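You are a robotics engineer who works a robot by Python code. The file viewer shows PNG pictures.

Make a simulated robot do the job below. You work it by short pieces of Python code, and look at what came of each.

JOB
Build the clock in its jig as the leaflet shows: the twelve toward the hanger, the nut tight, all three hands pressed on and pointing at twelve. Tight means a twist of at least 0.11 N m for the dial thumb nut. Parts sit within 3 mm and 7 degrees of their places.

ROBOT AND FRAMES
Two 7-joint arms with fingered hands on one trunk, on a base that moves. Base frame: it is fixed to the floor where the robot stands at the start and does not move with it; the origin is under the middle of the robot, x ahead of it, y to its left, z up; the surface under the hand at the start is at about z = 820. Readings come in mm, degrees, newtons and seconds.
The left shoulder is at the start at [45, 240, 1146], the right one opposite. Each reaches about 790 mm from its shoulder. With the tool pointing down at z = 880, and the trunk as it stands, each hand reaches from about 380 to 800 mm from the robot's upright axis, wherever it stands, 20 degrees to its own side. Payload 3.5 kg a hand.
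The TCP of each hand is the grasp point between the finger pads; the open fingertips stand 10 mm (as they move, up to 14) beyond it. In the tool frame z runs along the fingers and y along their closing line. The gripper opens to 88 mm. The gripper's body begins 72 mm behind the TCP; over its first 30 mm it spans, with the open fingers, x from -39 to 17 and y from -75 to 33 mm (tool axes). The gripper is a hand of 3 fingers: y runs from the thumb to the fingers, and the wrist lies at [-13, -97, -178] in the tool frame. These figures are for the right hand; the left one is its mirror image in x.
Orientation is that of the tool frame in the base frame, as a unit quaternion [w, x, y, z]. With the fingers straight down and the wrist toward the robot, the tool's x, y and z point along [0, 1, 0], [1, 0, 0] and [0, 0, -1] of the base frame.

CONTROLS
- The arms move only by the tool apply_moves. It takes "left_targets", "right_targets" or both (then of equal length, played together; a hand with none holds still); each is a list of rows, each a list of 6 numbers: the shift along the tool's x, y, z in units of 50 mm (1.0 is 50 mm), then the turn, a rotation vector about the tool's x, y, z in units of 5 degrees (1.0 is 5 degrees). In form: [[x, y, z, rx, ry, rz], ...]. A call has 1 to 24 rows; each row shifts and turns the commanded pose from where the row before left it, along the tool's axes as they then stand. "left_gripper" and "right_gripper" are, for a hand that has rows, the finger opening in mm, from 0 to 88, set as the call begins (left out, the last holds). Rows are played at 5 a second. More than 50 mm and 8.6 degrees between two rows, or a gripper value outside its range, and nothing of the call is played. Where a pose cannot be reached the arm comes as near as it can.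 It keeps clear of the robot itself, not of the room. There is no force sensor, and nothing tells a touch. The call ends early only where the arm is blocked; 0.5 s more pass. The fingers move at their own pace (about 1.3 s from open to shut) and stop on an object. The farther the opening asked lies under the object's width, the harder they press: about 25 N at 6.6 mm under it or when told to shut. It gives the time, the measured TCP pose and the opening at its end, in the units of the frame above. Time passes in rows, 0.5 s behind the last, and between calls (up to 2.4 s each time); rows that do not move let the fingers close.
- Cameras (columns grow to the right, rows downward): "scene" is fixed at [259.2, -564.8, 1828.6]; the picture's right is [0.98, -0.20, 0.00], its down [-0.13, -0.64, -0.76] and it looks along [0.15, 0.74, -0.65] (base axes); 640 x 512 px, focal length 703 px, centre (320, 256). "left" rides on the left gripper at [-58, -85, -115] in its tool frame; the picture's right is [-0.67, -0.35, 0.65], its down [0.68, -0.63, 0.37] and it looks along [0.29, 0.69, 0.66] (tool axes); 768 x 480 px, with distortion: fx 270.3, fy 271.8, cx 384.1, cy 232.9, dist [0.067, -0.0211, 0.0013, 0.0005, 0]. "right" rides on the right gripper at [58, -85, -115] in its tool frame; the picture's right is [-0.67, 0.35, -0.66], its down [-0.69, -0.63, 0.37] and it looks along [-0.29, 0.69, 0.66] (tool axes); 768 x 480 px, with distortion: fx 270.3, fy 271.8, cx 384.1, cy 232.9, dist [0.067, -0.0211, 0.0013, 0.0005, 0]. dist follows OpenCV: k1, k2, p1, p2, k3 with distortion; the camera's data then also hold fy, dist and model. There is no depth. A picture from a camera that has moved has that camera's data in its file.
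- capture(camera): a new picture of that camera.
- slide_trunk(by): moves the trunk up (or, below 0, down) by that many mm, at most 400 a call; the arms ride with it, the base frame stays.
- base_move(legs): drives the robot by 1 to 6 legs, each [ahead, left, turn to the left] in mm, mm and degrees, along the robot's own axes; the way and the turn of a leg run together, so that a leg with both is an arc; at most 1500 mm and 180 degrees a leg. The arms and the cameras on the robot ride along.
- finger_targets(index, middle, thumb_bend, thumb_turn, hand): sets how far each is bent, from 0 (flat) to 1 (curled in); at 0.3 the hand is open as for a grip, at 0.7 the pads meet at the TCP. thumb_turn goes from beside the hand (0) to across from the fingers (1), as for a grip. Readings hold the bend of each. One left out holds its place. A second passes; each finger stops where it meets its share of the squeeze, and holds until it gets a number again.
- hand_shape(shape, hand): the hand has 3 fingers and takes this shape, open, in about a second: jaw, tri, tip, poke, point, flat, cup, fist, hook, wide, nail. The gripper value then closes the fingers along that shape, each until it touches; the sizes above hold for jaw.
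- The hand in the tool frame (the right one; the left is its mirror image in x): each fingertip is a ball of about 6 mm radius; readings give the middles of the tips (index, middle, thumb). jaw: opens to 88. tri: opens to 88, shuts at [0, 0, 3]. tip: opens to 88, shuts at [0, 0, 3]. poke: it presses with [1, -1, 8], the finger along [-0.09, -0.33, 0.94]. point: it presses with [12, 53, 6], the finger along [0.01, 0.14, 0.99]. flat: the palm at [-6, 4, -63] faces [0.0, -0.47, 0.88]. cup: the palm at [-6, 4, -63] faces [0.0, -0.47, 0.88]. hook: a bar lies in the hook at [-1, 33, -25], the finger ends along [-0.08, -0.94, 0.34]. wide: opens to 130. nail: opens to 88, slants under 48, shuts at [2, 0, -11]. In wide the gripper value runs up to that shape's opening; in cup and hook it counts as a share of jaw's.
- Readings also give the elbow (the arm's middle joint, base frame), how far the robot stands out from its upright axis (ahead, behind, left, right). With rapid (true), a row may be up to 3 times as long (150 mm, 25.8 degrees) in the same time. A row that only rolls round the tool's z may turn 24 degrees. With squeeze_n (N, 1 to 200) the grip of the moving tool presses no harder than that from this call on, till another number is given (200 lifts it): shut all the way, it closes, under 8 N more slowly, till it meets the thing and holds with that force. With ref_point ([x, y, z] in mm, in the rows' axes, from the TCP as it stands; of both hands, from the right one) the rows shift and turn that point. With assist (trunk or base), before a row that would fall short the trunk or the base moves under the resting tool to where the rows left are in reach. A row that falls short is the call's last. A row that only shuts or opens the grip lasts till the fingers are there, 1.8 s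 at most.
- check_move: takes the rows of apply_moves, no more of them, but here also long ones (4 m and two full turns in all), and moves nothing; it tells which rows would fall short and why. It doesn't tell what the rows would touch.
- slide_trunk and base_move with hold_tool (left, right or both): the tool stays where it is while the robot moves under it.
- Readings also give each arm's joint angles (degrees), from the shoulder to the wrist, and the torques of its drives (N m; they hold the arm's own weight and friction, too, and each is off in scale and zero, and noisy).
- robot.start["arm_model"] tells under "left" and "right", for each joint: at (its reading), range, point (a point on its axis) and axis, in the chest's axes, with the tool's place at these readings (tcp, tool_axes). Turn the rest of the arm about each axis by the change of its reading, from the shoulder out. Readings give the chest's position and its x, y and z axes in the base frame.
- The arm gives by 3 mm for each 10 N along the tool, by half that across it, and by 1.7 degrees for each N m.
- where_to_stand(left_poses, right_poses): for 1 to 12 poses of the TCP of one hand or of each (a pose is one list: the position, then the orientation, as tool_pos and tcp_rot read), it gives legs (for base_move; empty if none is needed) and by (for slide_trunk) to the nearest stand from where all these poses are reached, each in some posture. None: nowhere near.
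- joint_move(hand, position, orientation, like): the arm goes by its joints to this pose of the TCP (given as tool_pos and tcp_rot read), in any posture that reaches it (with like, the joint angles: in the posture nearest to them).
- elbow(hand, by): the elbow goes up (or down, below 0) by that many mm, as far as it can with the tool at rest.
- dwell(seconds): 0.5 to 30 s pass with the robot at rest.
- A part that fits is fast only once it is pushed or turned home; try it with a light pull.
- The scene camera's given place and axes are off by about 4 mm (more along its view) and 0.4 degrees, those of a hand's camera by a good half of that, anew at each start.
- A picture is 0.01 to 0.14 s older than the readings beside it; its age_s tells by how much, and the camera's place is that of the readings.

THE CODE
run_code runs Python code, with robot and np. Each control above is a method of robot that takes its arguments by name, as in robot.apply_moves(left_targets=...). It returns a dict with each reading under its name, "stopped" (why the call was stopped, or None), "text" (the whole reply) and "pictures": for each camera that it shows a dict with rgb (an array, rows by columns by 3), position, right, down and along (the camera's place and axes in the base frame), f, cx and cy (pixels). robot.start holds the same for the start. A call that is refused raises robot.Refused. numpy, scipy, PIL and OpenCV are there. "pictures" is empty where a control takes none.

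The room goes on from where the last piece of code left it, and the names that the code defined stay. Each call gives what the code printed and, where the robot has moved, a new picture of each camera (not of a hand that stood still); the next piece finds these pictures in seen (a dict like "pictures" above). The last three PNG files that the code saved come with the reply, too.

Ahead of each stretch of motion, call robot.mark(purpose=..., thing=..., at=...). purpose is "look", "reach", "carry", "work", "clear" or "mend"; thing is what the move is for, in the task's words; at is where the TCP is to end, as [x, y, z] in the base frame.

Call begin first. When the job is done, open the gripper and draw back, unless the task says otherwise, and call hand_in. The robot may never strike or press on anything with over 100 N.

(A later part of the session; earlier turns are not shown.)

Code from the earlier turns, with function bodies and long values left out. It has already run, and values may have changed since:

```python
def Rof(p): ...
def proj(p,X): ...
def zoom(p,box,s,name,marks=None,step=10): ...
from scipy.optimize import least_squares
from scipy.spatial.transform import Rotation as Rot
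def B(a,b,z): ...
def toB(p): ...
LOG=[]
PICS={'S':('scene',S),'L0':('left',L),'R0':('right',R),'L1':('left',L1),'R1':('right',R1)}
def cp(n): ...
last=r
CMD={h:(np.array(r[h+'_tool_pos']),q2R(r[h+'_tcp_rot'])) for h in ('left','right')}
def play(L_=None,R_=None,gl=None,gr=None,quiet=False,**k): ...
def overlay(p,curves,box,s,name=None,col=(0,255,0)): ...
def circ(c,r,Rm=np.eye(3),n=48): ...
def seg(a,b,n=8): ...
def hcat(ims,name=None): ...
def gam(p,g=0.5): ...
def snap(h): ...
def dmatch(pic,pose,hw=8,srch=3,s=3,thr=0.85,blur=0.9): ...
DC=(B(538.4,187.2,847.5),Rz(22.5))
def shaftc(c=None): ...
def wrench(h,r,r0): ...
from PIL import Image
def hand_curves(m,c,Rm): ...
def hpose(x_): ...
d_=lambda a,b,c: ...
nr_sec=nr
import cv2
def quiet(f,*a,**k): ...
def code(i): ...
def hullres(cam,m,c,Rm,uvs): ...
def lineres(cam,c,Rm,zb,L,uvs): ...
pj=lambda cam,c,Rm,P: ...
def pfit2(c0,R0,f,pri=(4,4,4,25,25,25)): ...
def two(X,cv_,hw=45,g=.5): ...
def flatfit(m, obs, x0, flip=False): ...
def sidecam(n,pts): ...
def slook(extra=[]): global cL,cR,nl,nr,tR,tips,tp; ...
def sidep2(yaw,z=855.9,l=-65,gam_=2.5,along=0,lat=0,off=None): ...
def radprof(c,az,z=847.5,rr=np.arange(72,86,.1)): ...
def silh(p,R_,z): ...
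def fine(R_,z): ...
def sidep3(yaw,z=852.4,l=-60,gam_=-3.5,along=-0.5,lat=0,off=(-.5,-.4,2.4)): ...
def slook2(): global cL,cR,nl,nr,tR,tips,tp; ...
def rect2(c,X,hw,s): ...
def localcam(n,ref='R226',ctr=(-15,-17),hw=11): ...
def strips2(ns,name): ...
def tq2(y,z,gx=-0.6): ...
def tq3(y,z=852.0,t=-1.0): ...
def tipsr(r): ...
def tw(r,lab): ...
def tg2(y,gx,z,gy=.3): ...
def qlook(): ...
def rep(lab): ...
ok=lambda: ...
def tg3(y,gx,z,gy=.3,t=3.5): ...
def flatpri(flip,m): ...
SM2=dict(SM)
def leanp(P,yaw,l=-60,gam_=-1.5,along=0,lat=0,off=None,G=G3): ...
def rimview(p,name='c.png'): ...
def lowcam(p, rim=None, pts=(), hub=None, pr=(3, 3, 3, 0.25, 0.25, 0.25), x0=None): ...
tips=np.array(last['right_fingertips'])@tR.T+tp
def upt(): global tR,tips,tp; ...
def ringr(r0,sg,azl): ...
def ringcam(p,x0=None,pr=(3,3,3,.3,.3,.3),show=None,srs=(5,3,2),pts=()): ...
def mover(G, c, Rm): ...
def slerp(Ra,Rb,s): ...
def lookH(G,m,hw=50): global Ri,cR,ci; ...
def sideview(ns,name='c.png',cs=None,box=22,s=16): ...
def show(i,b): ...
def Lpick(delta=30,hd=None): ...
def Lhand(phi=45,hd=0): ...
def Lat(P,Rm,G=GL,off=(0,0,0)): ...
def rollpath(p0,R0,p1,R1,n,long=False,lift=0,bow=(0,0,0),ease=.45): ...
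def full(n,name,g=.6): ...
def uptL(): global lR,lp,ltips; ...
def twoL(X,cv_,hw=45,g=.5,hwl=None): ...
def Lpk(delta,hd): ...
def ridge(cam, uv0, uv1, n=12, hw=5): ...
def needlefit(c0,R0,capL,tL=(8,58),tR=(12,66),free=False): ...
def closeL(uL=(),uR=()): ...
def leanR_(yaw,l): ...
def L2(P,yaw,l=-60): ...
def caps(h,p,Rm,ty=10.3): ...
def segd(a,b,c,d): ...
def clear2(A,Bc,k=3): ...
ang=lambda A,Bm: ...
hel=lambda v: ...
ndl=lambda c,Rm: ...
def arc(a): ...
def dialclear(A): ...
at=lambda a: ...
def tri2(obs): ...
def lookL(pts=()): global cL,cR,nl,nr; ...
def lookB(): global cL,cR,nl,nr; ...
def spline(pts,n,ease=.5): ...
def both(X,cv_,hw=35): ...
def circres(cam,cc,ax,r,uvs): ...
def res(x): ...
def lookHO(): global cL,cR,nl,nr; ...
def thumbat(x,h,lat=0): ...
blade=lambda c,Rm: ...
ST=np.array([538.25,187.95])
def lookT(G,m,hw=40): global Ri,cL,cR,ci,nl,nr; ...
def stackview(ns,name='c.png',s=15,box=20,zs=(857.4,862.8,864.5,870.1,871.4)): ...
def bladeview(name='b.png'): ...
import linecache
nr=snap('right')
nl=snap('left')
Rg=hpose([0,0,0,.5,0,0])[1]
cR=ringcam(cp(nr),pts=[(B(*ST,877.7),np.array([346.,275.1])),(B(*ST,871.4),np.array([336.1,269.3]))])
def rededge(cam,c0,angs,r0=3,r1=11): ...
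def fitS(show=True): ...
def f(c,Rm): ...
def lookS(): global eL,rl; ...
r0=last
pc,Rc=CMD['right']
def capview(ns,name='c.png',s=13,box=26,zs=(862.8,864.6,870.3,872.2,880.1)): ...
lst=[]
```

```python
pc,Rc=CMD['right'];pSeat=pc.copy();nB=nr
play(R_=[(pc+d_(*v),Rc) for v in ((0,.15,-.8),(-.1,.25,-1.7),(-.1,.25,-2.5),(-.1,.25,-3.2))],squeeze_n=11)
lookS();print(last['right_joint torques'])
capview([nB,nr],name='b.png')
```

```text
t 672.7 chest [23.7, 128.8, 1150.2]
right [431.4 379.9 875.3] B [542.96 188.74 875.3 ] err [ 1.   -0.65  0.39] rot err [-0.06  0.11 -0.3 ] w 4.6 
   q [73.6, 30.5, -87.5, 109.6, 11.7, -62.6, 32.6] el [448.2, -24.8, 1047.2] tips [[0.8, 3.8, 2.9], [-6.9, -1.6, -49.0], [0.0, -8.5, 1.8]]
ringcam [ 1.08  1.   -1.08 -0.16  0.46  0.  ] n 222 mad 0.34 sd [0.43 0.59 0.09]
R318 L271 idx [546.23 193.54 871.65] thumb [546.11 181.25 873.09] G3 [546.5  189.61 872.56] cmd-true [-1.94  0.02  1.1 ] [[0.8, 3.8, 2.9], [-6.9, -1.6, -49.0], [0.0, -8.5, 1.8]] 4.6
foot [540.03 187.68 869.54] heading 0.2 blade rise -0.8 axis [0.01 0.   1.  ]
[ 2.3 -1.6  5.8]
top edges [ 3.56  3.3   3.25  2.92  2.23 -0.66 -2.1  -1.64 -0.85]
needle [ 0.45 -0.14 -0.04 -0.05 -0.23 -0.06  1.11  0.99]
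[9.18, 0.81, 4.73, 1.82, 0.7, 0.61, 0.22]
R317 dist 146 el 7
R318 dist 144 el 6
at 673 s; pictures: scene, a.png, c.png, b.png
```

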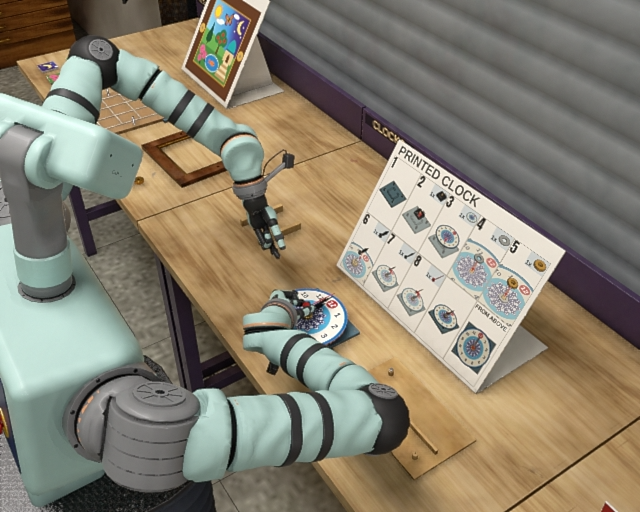

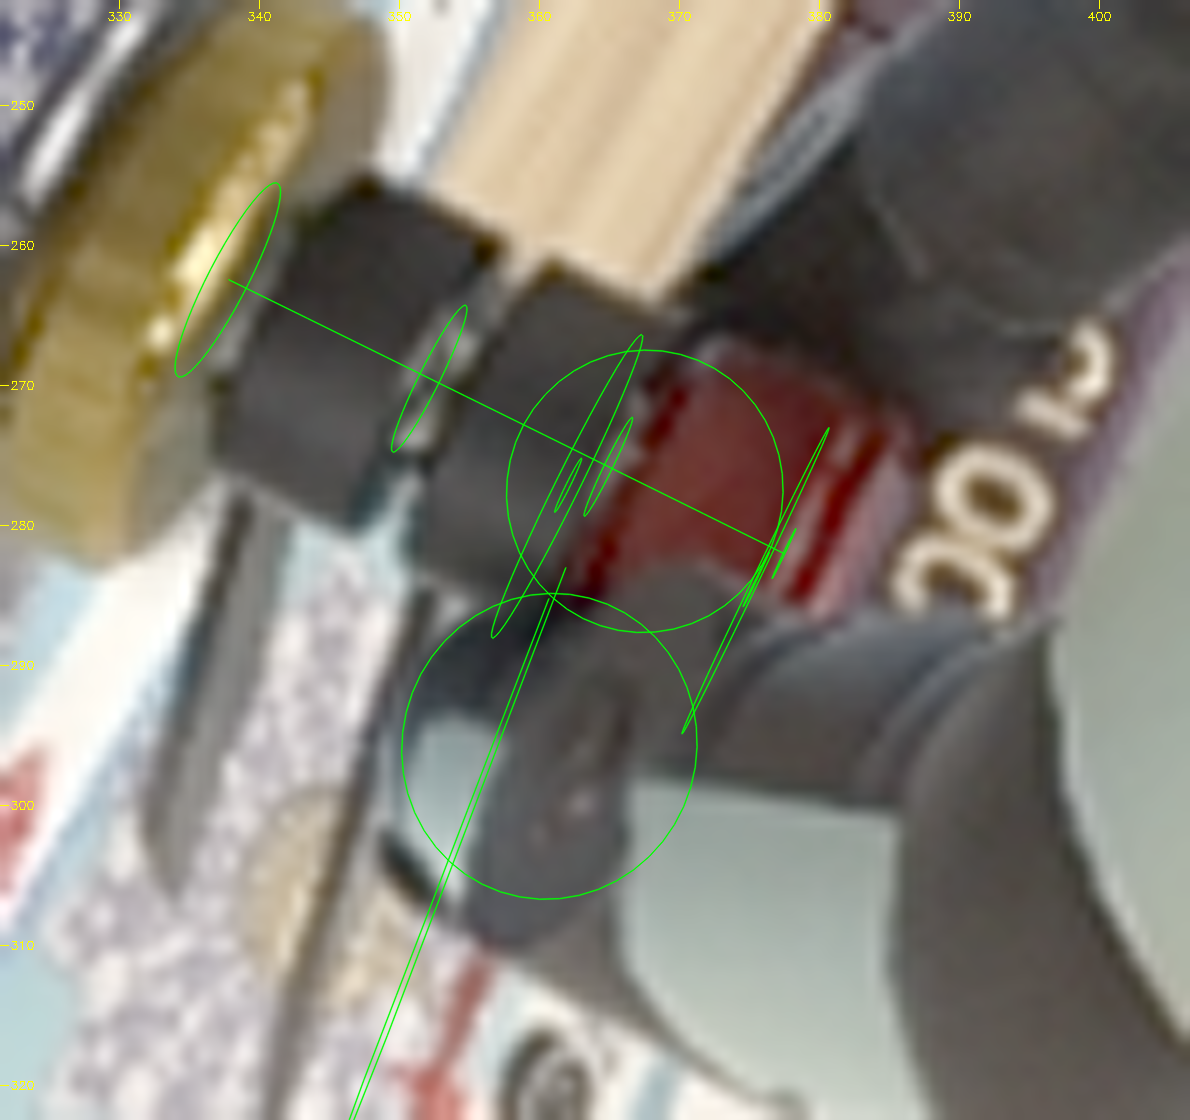

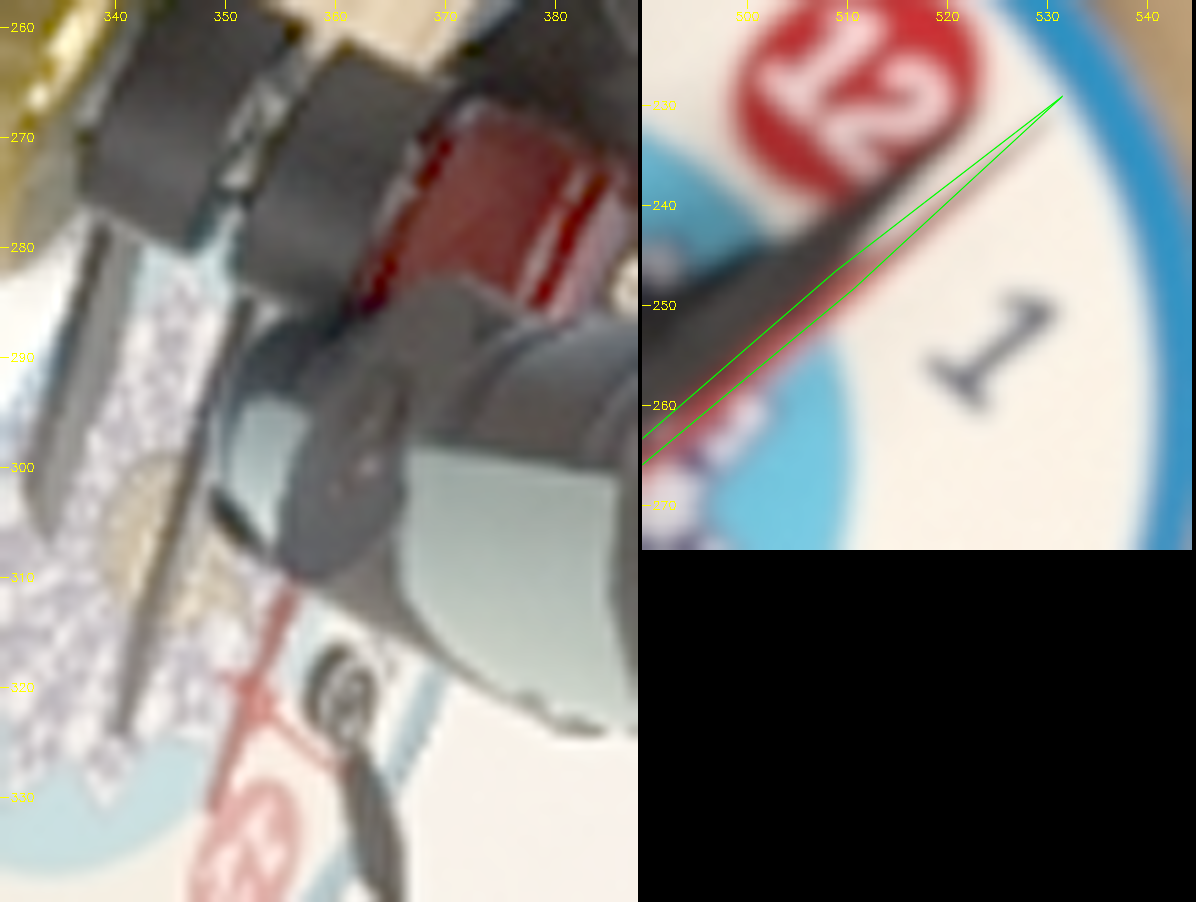

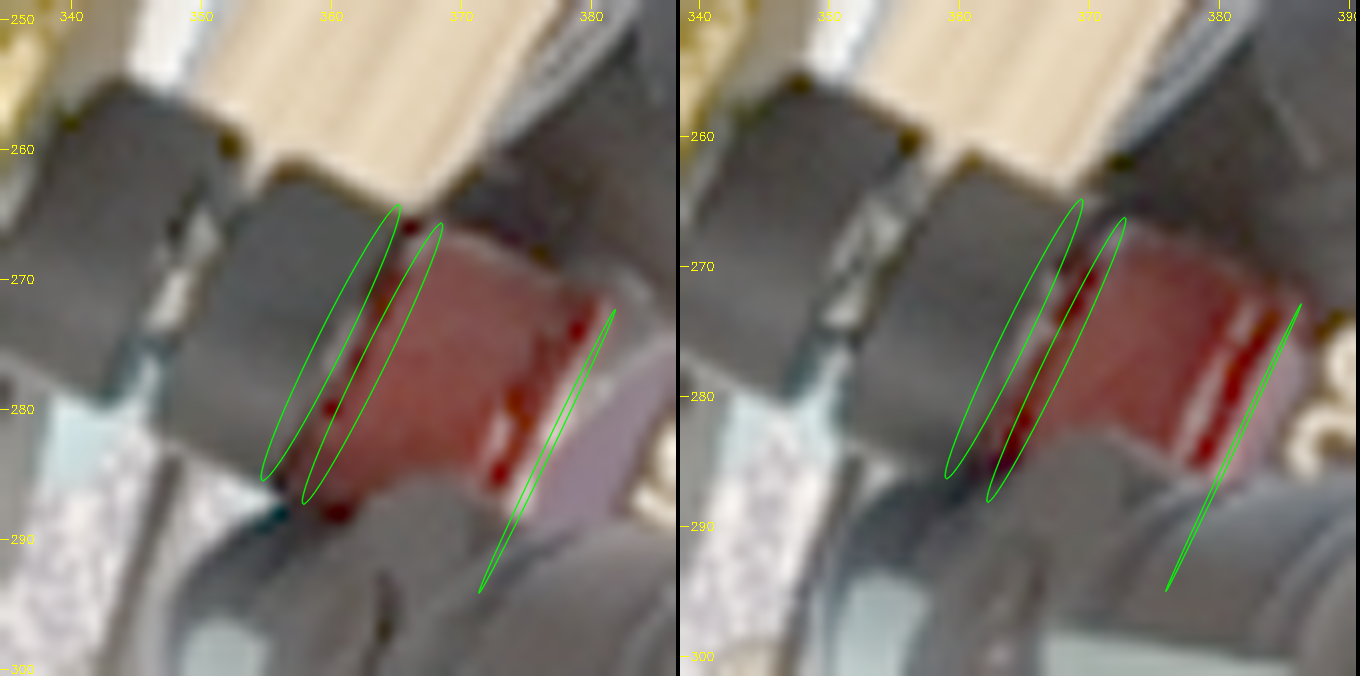

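```python
pc,Rc=CMD['right'];nC=nr;nCL=nl
robot.mark(purpose='work',thing='second hand (try it with a light pull)',at=[float(v) for v in pc+[0,0,4.6]])
play(R_=[(pc+[0,0,dz],Rc) for dz in (1.3,2.7,3.9,4.6)],squeeze_n=6)
lookS();print(last['right_joint torques'])
capview([nC,nr],name='b.png')
def needleview(ns,name='a.png'):
    ims=[]
    for n in ns:
        c=quiet(ringcam,cp(n));uv=proj(c,B(ST[0]+50,ST[1],872))[0].astype(int)
        ims.append(overlay(gam(c,.45),[seg(B(*ST,z)+Rg[:,0]*62,B(*ST,z)+Rg[:,0]*72) for z in (865.4,871.1,873.1,875.1)],(uv[0]-16,uv[1]-16,uv[0]+12,uv[1]+20),15))
    Image.fromarray(hcat(ims)).save(name)
needleview([nB,nC,nr])
```

```text
t 673.8 chest [24.0, 128.4, 1150.2]
right [430.5 381.3 878.2] B [542.66 190.37 878.2 ] err [ 0.1   0.75 -1.31] rot err [0.12 0.04 0.35] w 4.3 
   q [73.9, 30.6, -87.4, 109.8, 11.6, -62.0, 32.4] el [445.3, -25.5, 1051.1] tips [[0.8, 3.8, 2.9], [-6.9, -1.6, -49.0], [0.3, -6.9, 1.7]]
ringcam [ 4.95  1.82  3.84 -1.77  4.4  -0.01] n 243 mad 0.37 sd [0.43 0.58 0.09]
R319 L272 idx [549.39 196.08 869.72] thumb [549.14 185.37 870.91] G3 [549.76 192.15 870.6 ] cmd-true [-5.2  -2.51  7.66] [[0.8, 3.8, 2.9], [-6.9, -1.6, -49.0], [0.3, -6.9, 1.7]] 4.3
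foot [543.1  190.18 868.04] heading 0.7 blade rise -4.9 axis [0.08 0.   1.  ]
[2.2 1.2 1.2]
top edges [ 4.06  3.83  3.68  3.23  2.81  1.27 -3.58 -3.61  2.28]
needle [-0.93 -1.76  0.42 -0.06 -0.85  1.39  1.58  0.23]
[10.65, 1.61, 6.34, 1.81, 0.1, -0.05, 0.18]
R318 dist 144 el 6
R319 dist 140 el 9
at 674 s; pictures: scene, c.png, b.png, a.png
```

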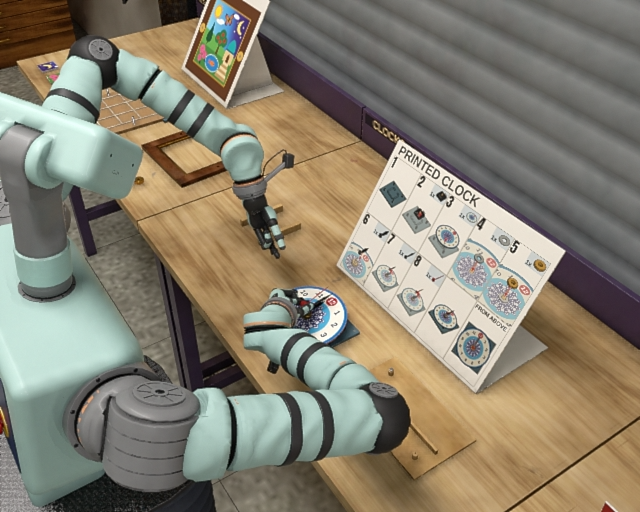

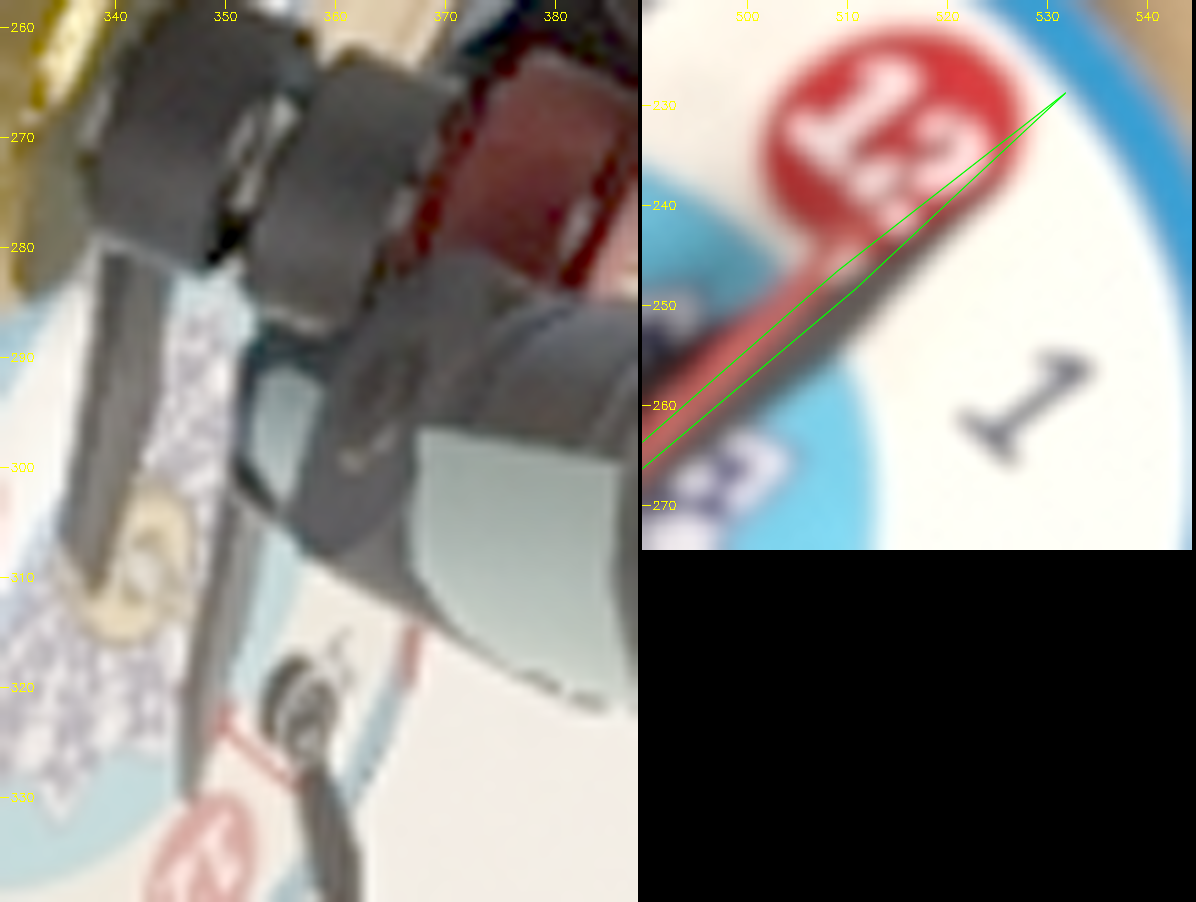

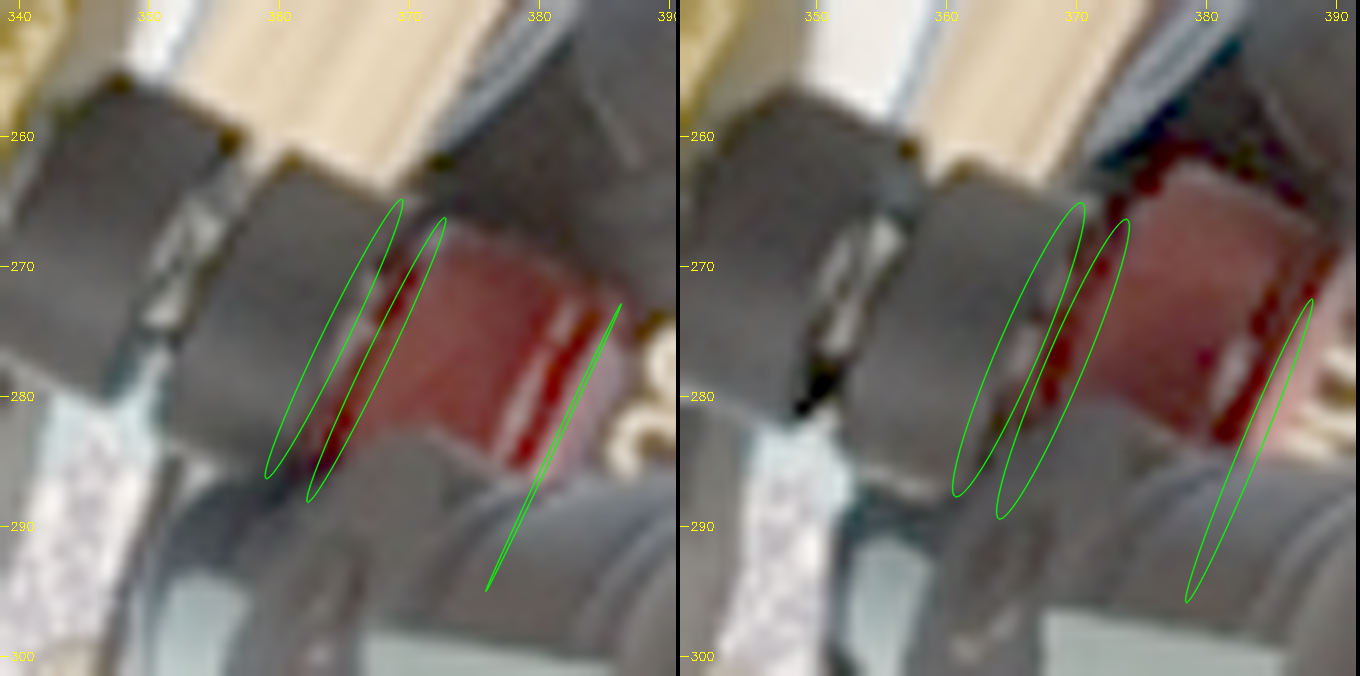

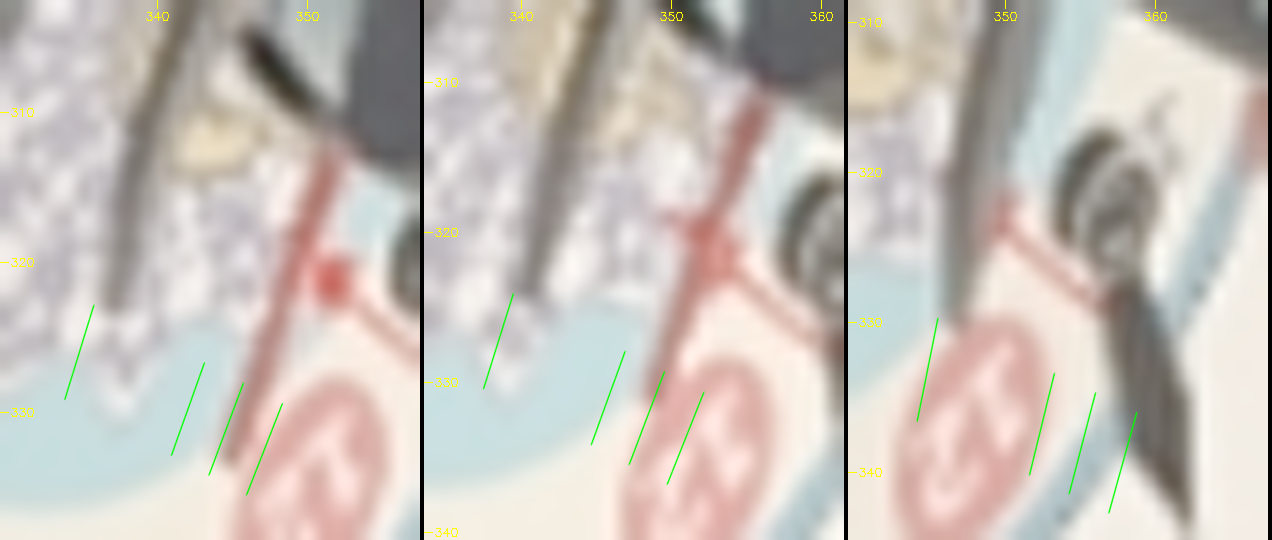

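```python
Image.fromarray(zoom(gam(cp(nr),.45),(310,235,420,345),9,None)).save('a.png')
Image.fromarray(hcat([zoom(gam(cp(n),.7),(440,205,550,310),6,None) for n in (nCL,nl)])).save('b.png')
Image.fromarray(hcat([zoom(gam(cp(n),.6),(0,40,420,440),1.6,None) if False else cv2.resize(gam(cp(n),.6)['rgb'][40:440,0:420],None,fx=1.6,fy=1.6) for n in (nC,nr)])).save('c.png')
print(last['right_fingertips'],last['right_bend'],LOG[-2]['right_bend'])
```

```text
[[0.8, 3.8, 2.9], [-6.9, -1.6, -49.0], [0.3, -6.9, 1.7]] [0.7, 1.0, 0.66, 1.0] [0.7, 1.0, 0.66, 1.0]
at 674 s; pictures: a.png, b.png, c.png
```

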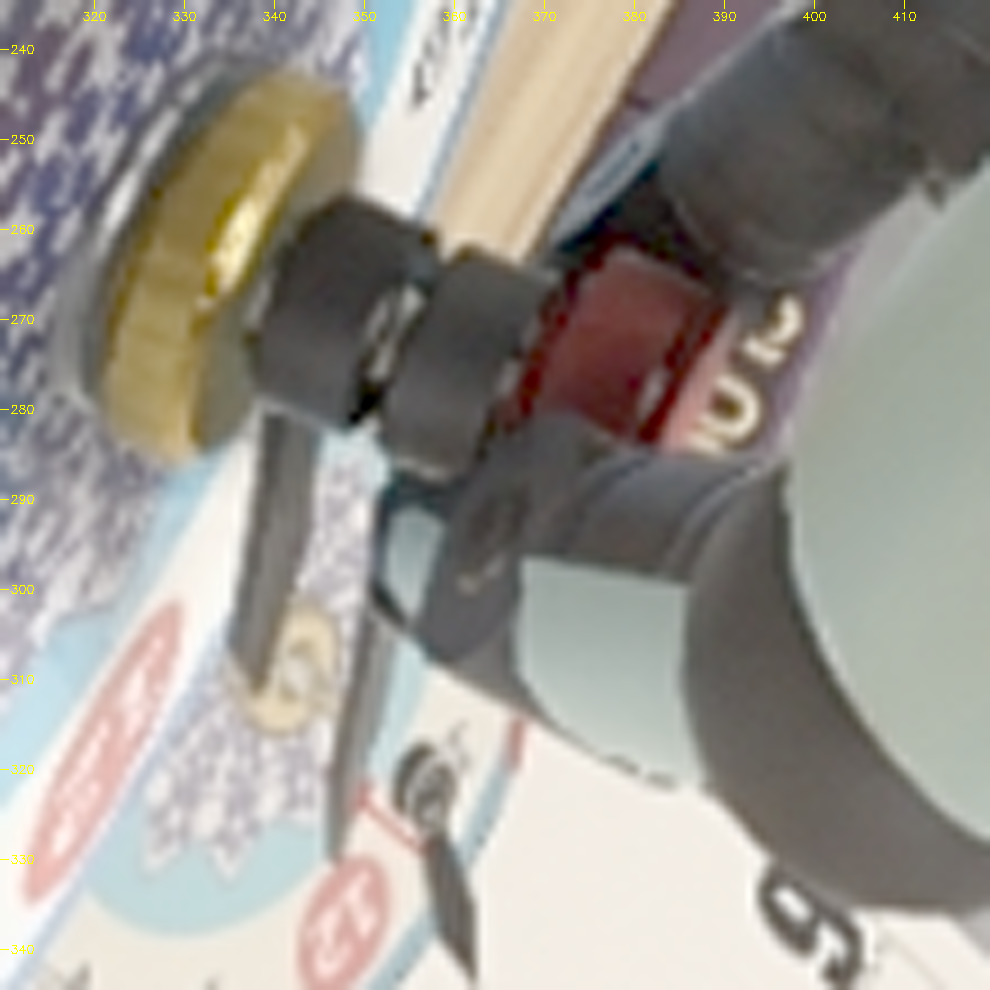

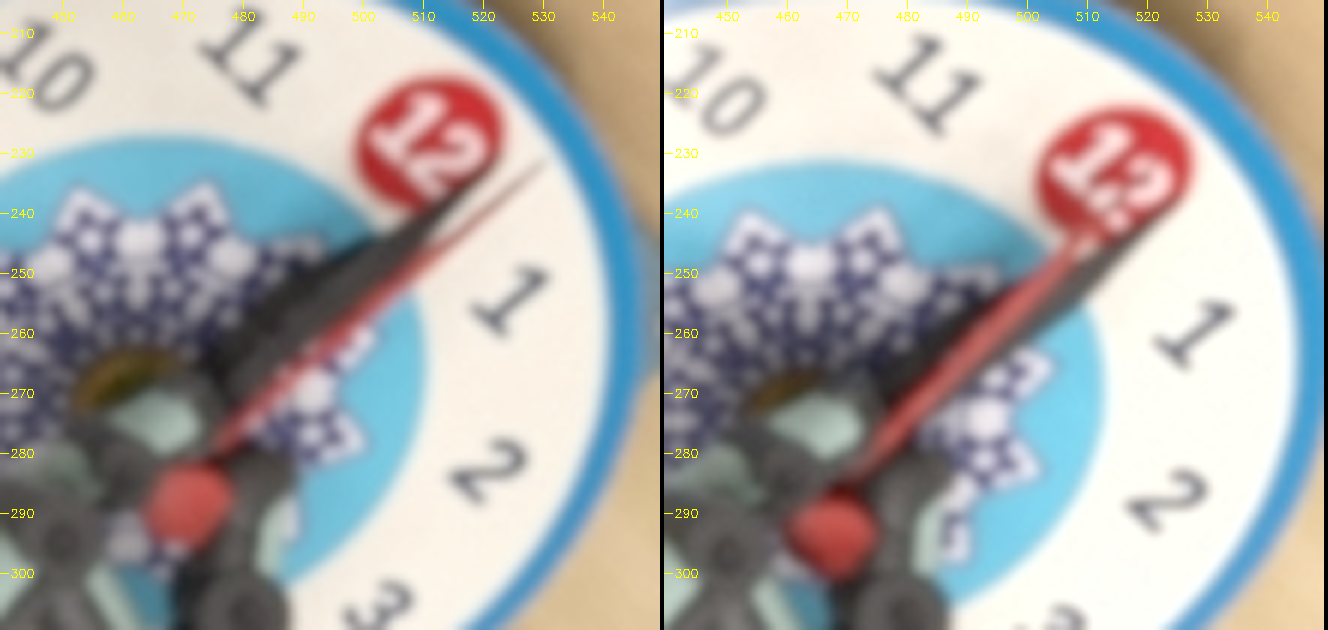

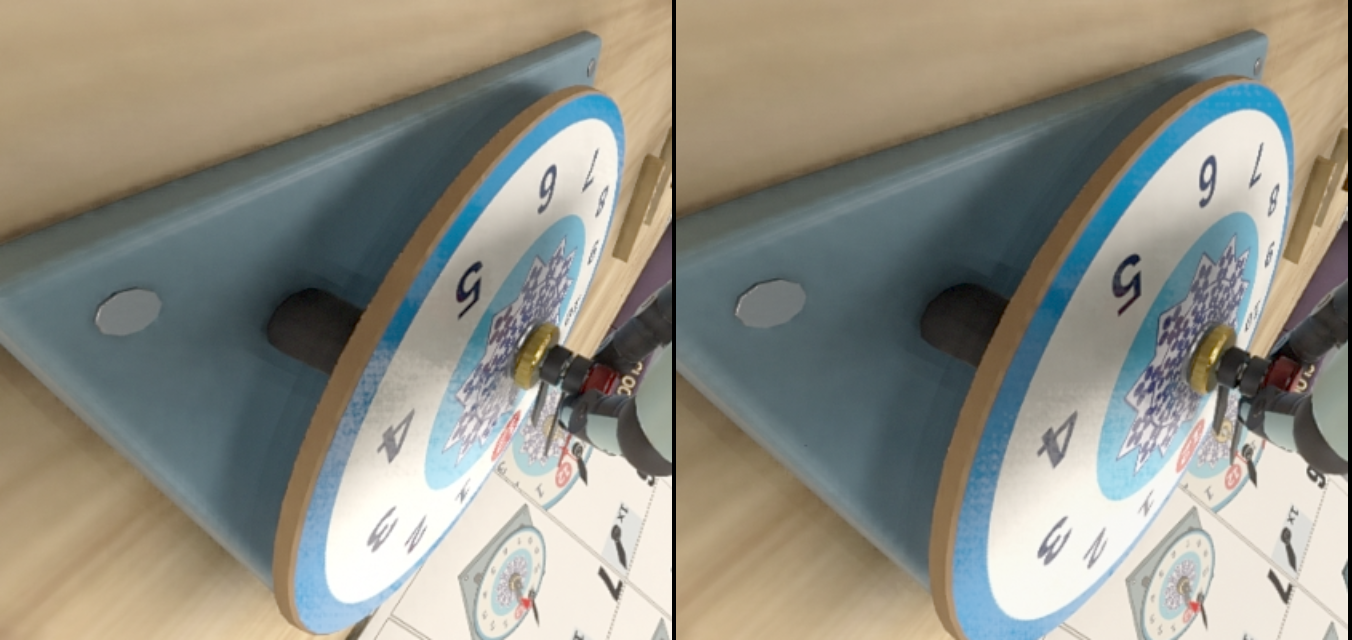

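```python
cRk=quiet(ringcam,cp(nr),x0=cR['x'],pr=(10,10,10,5,5,5));print(cRk['x'].round(2))
def dcamLfree(n,pose):
    p=cp(n)
    for sr in (6,3,2):
        ms=dmatch(p,pose,srch=sr,s=3,thr=.7,blur=1.3)
        def res(x):
            Rm=Rot.from_rotvec(np.radians(x[3:])).as_matrix()@DC[1]
            return np.r_[((proj(p,np.array([o[0] for o in ms])@Rm.T+DC[0]+x[:3])-np.array([o[1] for o in ms]))/.25).ravel(),x[:3]/10,x[3:]/5]
        s=least_squares(res,np.r_[pose[0]-DC[0],np.degrees(Rot.from_matrix(pose[1]@DC[1].T).as_rotvec())],loss='soft_l1');pose=(DC[0]+s.x[:3],Rot.from_rotvec(np.radians(s.x[3:])).as_matrix()@DC[1])
    A=DC[1]@pose[1].T;q=dict(p);q['position']=DC[0]+A@(p['position']-pose[0]);q['right'],q['down'],q['along']=Rof(p)@A.T
    print(n,'dial at',toB(pose[0]),'axis',toB(pose[1]@DC[1].T@[0,0,1.]),s.x[3:],'n',len(ms),'rms %.2f'%(np.std(s.fun[:-6])*.25));return q
_=dcamLfree(nCL,(DC[0]+d_(0,-1,1),DC[1]))
cLk=dcamLfree(nl,(DC[0]+d_(-1,-1,4),Rot.from_rotvec(-np.radians(cRk['x'][3:])).as_matrix()@DC[1]))
cR,cL=cRk,cLk;upt()
eL=rededge(cL,(467.5,293.7),[90,120,150,180,300,330,0])
def f(c,Rm):
    return np.r_[hullres(cR,SM2,c,Rm,[(377.6,262.3),(384,264),(391.2,268.6),(371.8,270.1),(367.3,279),(390.1,275.7),(386.2,284.6)])/.7,
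      lineres(cR,c,Rm,.94,62,np.array([(367.2,315.1)]))/.4,(pj(cR,c,Rm,[68,0,.94])-[366.7,319.8])/.7,
      hullres(cL,SM2,c,Rm,eL)/.6,
      lineres(cL,c,Rm,.94,62,np.array([(474.5,281.5),(492,260.3),(507.8,244.5)]))/.6]
c2,R2=pfit2(B(537,189,873.5),hpose([0,0,0,8,0,0])[1],f)
print('tips in hub frame',((tips-c2)@R2).round(1),'pin tip, shoulder in hub frame',((np.array([B(*ST,877.8),B(*ST,871.4)])-c2)@R2).round(1))
two(c2+R2[:,0]*8,hand_curves(SM2,c2,R2)+shaftc(ST)+[circ(B(*ST,870.3),6.1)],hw=40)
```

```text
[ 4.54  2.37  3.86 -1.77  4.41 -0.3 ]
L271 dial at [537.58 185.42 848.06] axis [-0.01  0.    1.  ] [-0.05 -0.38  0.19] n 13 rms 0.19
L272 dial at [536.13 184.63 852.25] axis [-0.08  0.    1.  ] [ 1.8  -4.53  0.3 ] n 14 rms 0.21
R319 L272 idx [549.43 196.02 869.72] thumb [549.13 185.31 870.91] G3 [549.78 192.09 870.59] cmd-true [-5.22 -2.45  7.67] [[0.8, 3.8, 2.9], [-6.9, -1.6, -49.0], [0.3, -6.9, 1.7]] 4.3
foot [537.41 191.24 872.83] heading 10.1 blade rise 0.9 axis [ 0.01 -0.13  0.99] 
  sd [0.4 0.6 0.2 2.8 1.7 0.5] res [ 0.8  1.1  0.4  0.1  0.4 -0.1  1.   0.2 -0.3  0.   1.8 -0.5 -3.7 -3.9 -2.5  0.2  0.8  3.1 -0.4  0.1]
tips in hub frame [[ 12.6   2.1  -3.6]
 [-26.    7.2  31.9]
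 [ 10.5  -8.1  -1. ]] pin tip, shoulder in hub frame [[ 0.3 -2.7  5.4]
 [ 0.2 -3.5 -1. ]]
at 674 s; pictures: a.png, b.png
```

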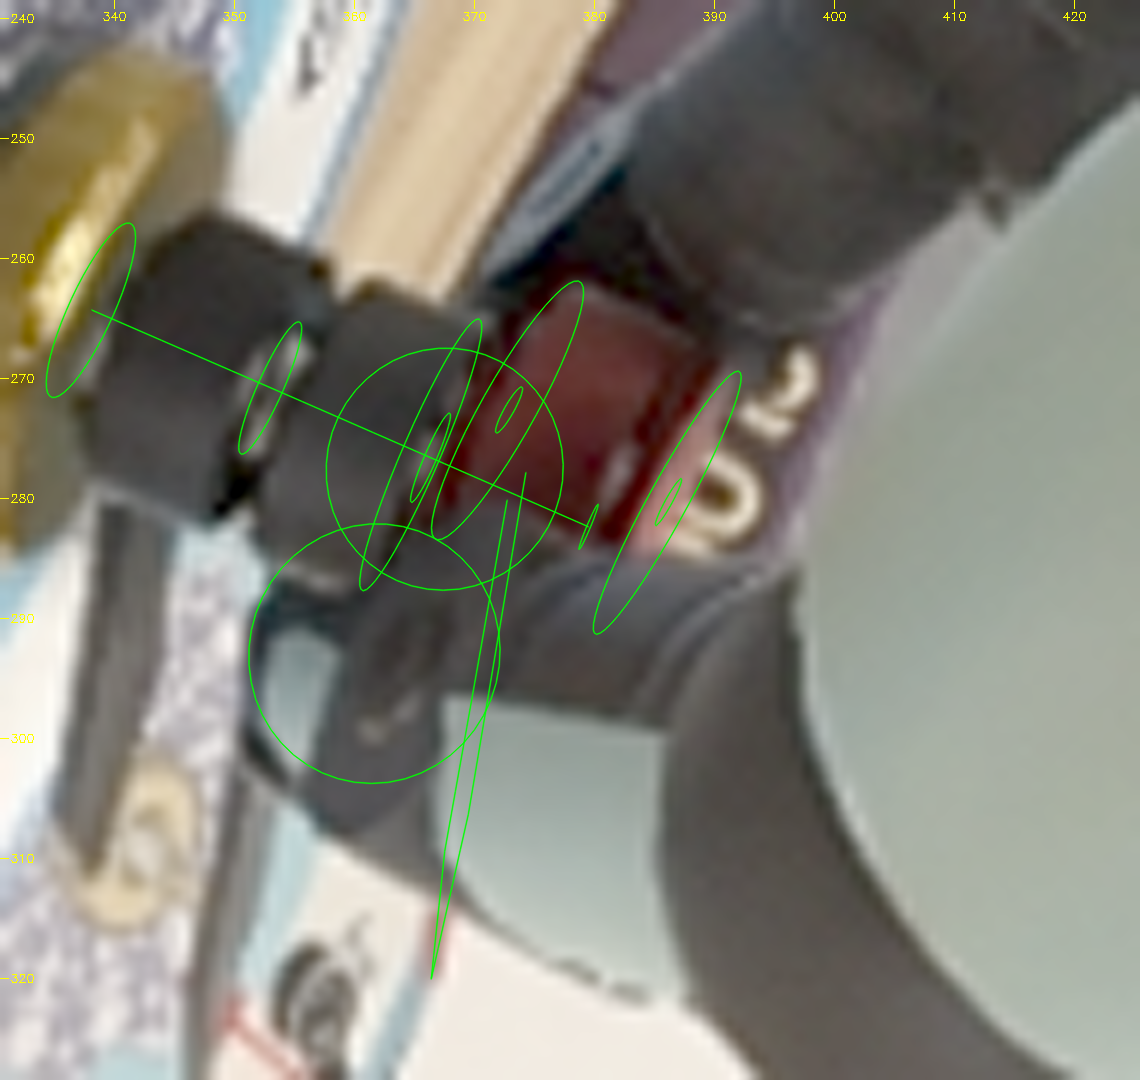

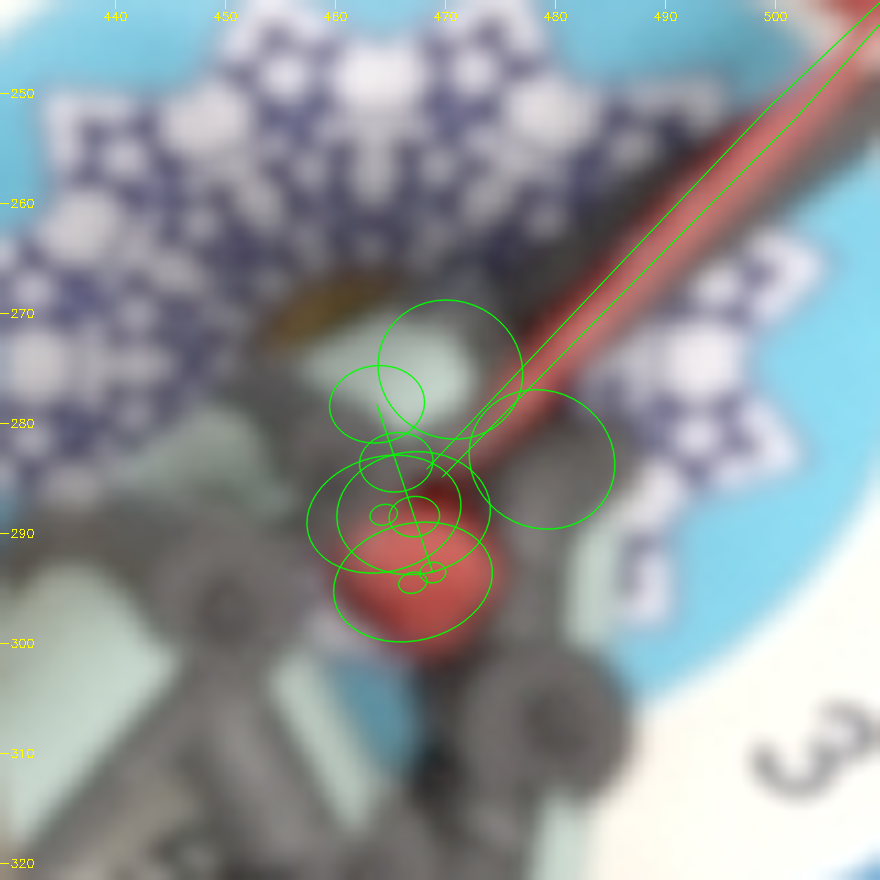

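```python
pc,Rc=CMD['right'];nD,nDL=nr,nl
robot.mark(purpose='mend',thing='clock (lifted by the pull), set it back down in its jig',at=[float(v) for v in pc+d_(2.8,.4,-3.7)])
play(R_=[(pc+d_(2.8,.4,-3.7)*s,Rc) for s in (.15,.4,.65,.87,1)],squeeze_n=2)
nr=snap('right');nl=snap('left');cR=ringcam(cp(nr),pr=(10,10,10,5,5,5),srs=(8,5,3,2));cL=dcamLfree(nl,(DC[0]+d_(0,-1,1),DC[1]));upt();print(wrench('right',last,r0).round(1))
two(B(*ST,874)+d_(8,0,0),hand_curves(SM2,B(*ST,872.2),Rg)+[circ(B(*ST,870.3),6.1)],hw=45)
Image.fromarray(hcat([zoom(gam(cR,.45),(330,250,400,340),10,None),overlay(gam(cL,.7),hand_curves(SM2,B(*ST,872.2),Rg)[:1],(455,215,545,305),8)])).save('c.png')
```

```text
t 675.2 chest [23.8, 128.2, 1150.2]
right [433.3 381.  875.5] B [545.14 189.04 875.5 ] err [ 0.46 -0.97 -0.31] rot err [0.12 0.04 0.35] w 4.4 
   q [73.6, 30.6, -87.5, 109.1, 10.9, -61.2, 32.4] el [446.3, -22.0, 1049.2] tips [[1.8, 5.1, 3.1], [-6.9, -3.1, -44.5], [-0.6, -8.4, 2.1]]
ringcam [ 1.84  1.88  1.31 -1.39  1.04  0.28] n 226 mad 0.33 sd [4.67 6.31 0.09]
L273 dial at [537.17 184.14 849.66] axis [-0.03 -0.01  1.  ] [ 1.23 -1.14  0.24] n 11 rms 0.18
R320 L273 idx [548.26 197.6  868.73] thumb [549.27 184.2  871.64] G3 [548.99 192.42 870.66] cmd-true [-1.63 -2.39  3.9 ] [[1.8, 5.1, 3.1], [-6.9, -3.1, -44.5], [-0.6, -8.4, 2.1]] 4.4
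[1.  1.3 0.8]
at 675 s; pictures: scene, a.png, b.png, c.png
```

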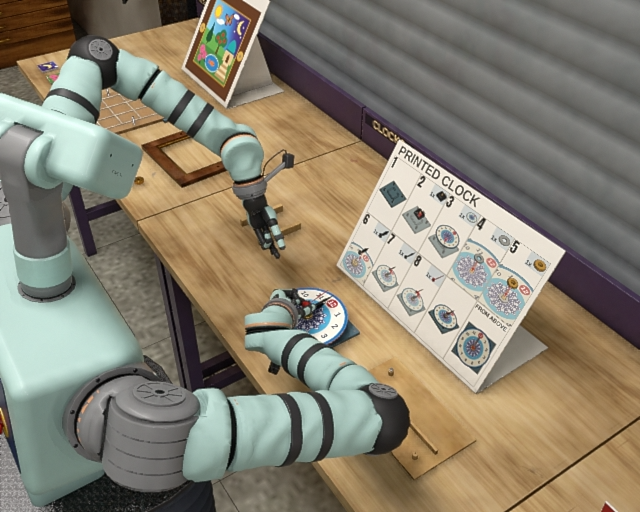

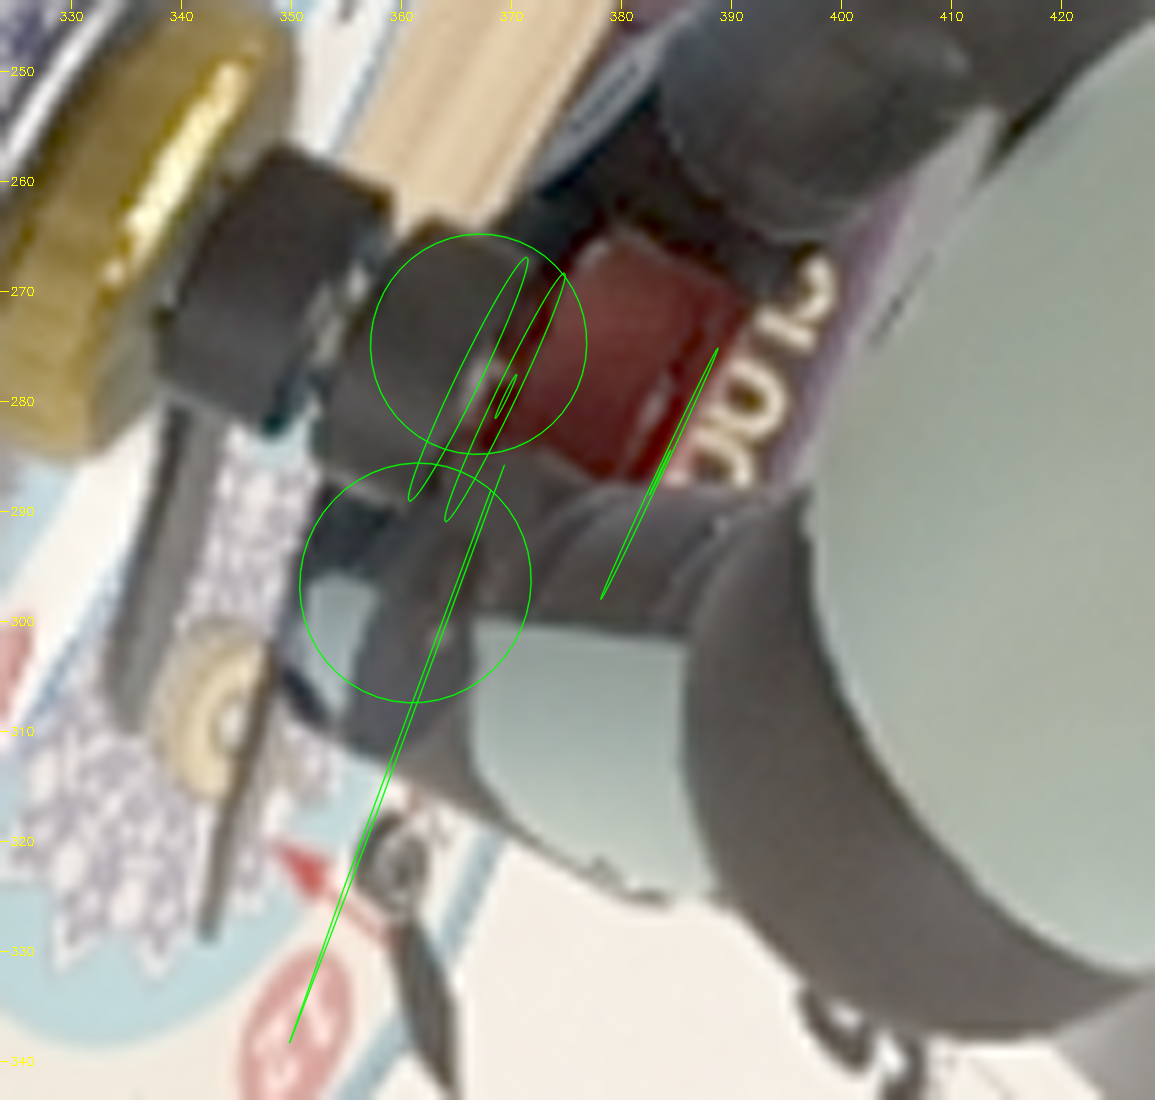

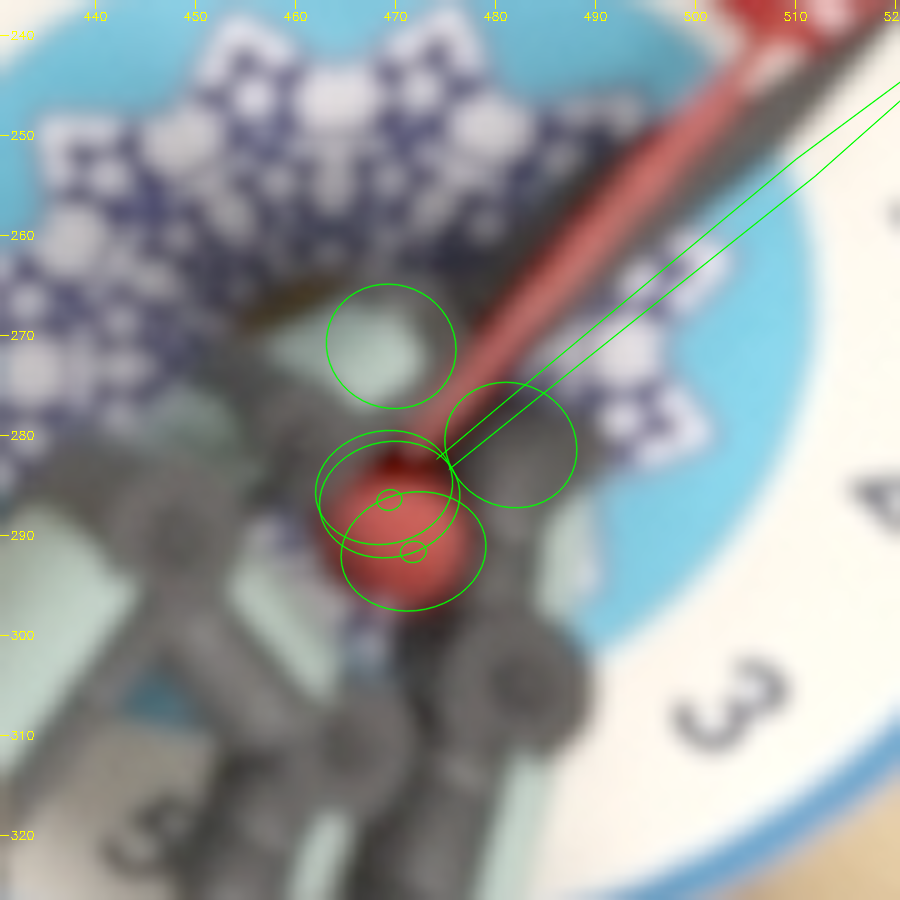

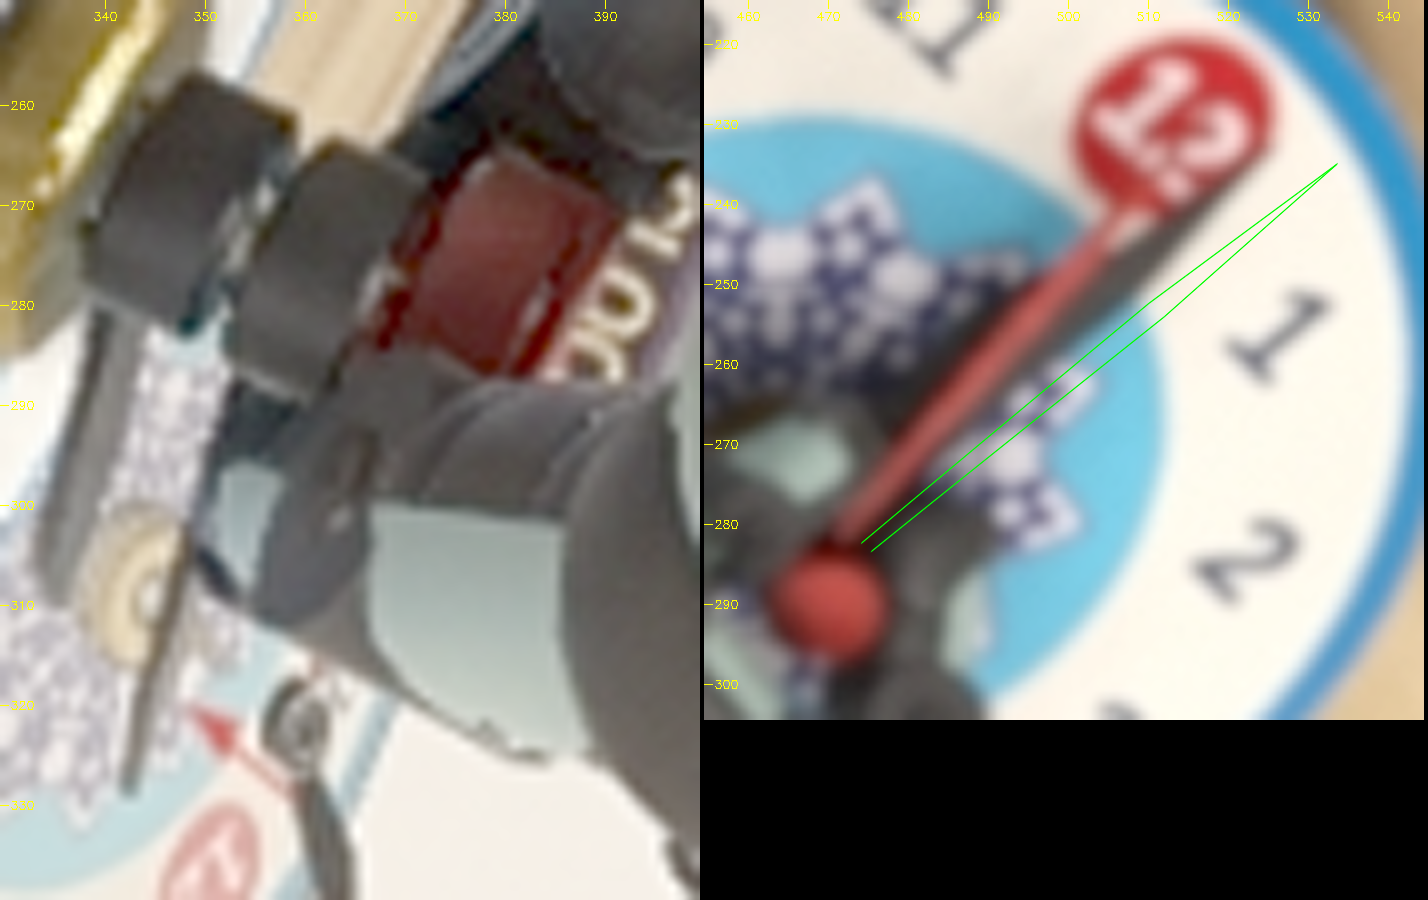

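```python
pc,Rc=CMD['right'];nE,nEL=nr,nl
play(R_=[(pc,Rc)]*3,gr=22,squeeze_n=4)
def lookK():
    global nr,nl,cR,cL
    nr=snap('right');nl=snap('left');cR=ringcam(cp(nr),pr=(3,3,3,2,2,1),srs=(8,5,3,2));cL=dcamLfree(nl,(DC[0]+d_(0,-1,1),DC[1]));upt();print(wrench('right',last,r0).round(1))
    two(B(*ST,874)+d_(8,0,0),hand_curves(SM2,B(*ST,872.2),Rg)+[circ(B(*ST,870.3),6.1)],hw=45)
    uv=proj(cR,B(*ST,872))[0].astype(int)
    Image.fromarray(hcat([zoom(gam(cR,.45),(uv[0]-40,uv[1]-30,uv[0]+30,uv[1]+65),9,None),overlay(gam(cL,.7),hand_curves(SM2,B(*ST,872.2),Rg)[:1],(455,215,545,305),8)])).save('c.png')
lookK()
```

```text
t 676.8 chest [24.2, 127.0, 1149.4]
right [433.6 380.8 875.8] B [545.34 188.74 875.8 ] err [ 0.76 -1.17 -0.01] rot err [0.2  0.21 0.15] w 19.8 
   q [73.7, 30.6, -87.5, 109.1, 10.9, -61.1, 32.4] el [446.3, -22.0, 1049.2] tips [[0.4, 16.9, 3.7], [-6.9, -3.4, -39.8], [-0.4, -17.6, 2.8]]
ringcam [ 0.34  1.25 -1.04 -0.12 -0.04  0.2 ] n 222 mad 0.36 sd [1.19 1.61 0.09]
L274 dial at [537.68 184.33 847.54] axis [-0.  0.  1.] [-0.2  -0.14  0.26] n 9 rms 0.19
R321 L274 idx [548.07 208.47 871.9 ] thumb [549.29 174.01 873.45] G3 [548.1  191.42 872.98] cmd-true [-0.74 -1.38  1.58] [[0.4, 16.9, 3.7], [-6.9, -3.4, -39.8], [-0.4, -17.6, 2.8]] 19.8
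[-0.4 -0.5  0.4]
at 677 s; pictures: scene, right, a.png, b.png, c.png
```

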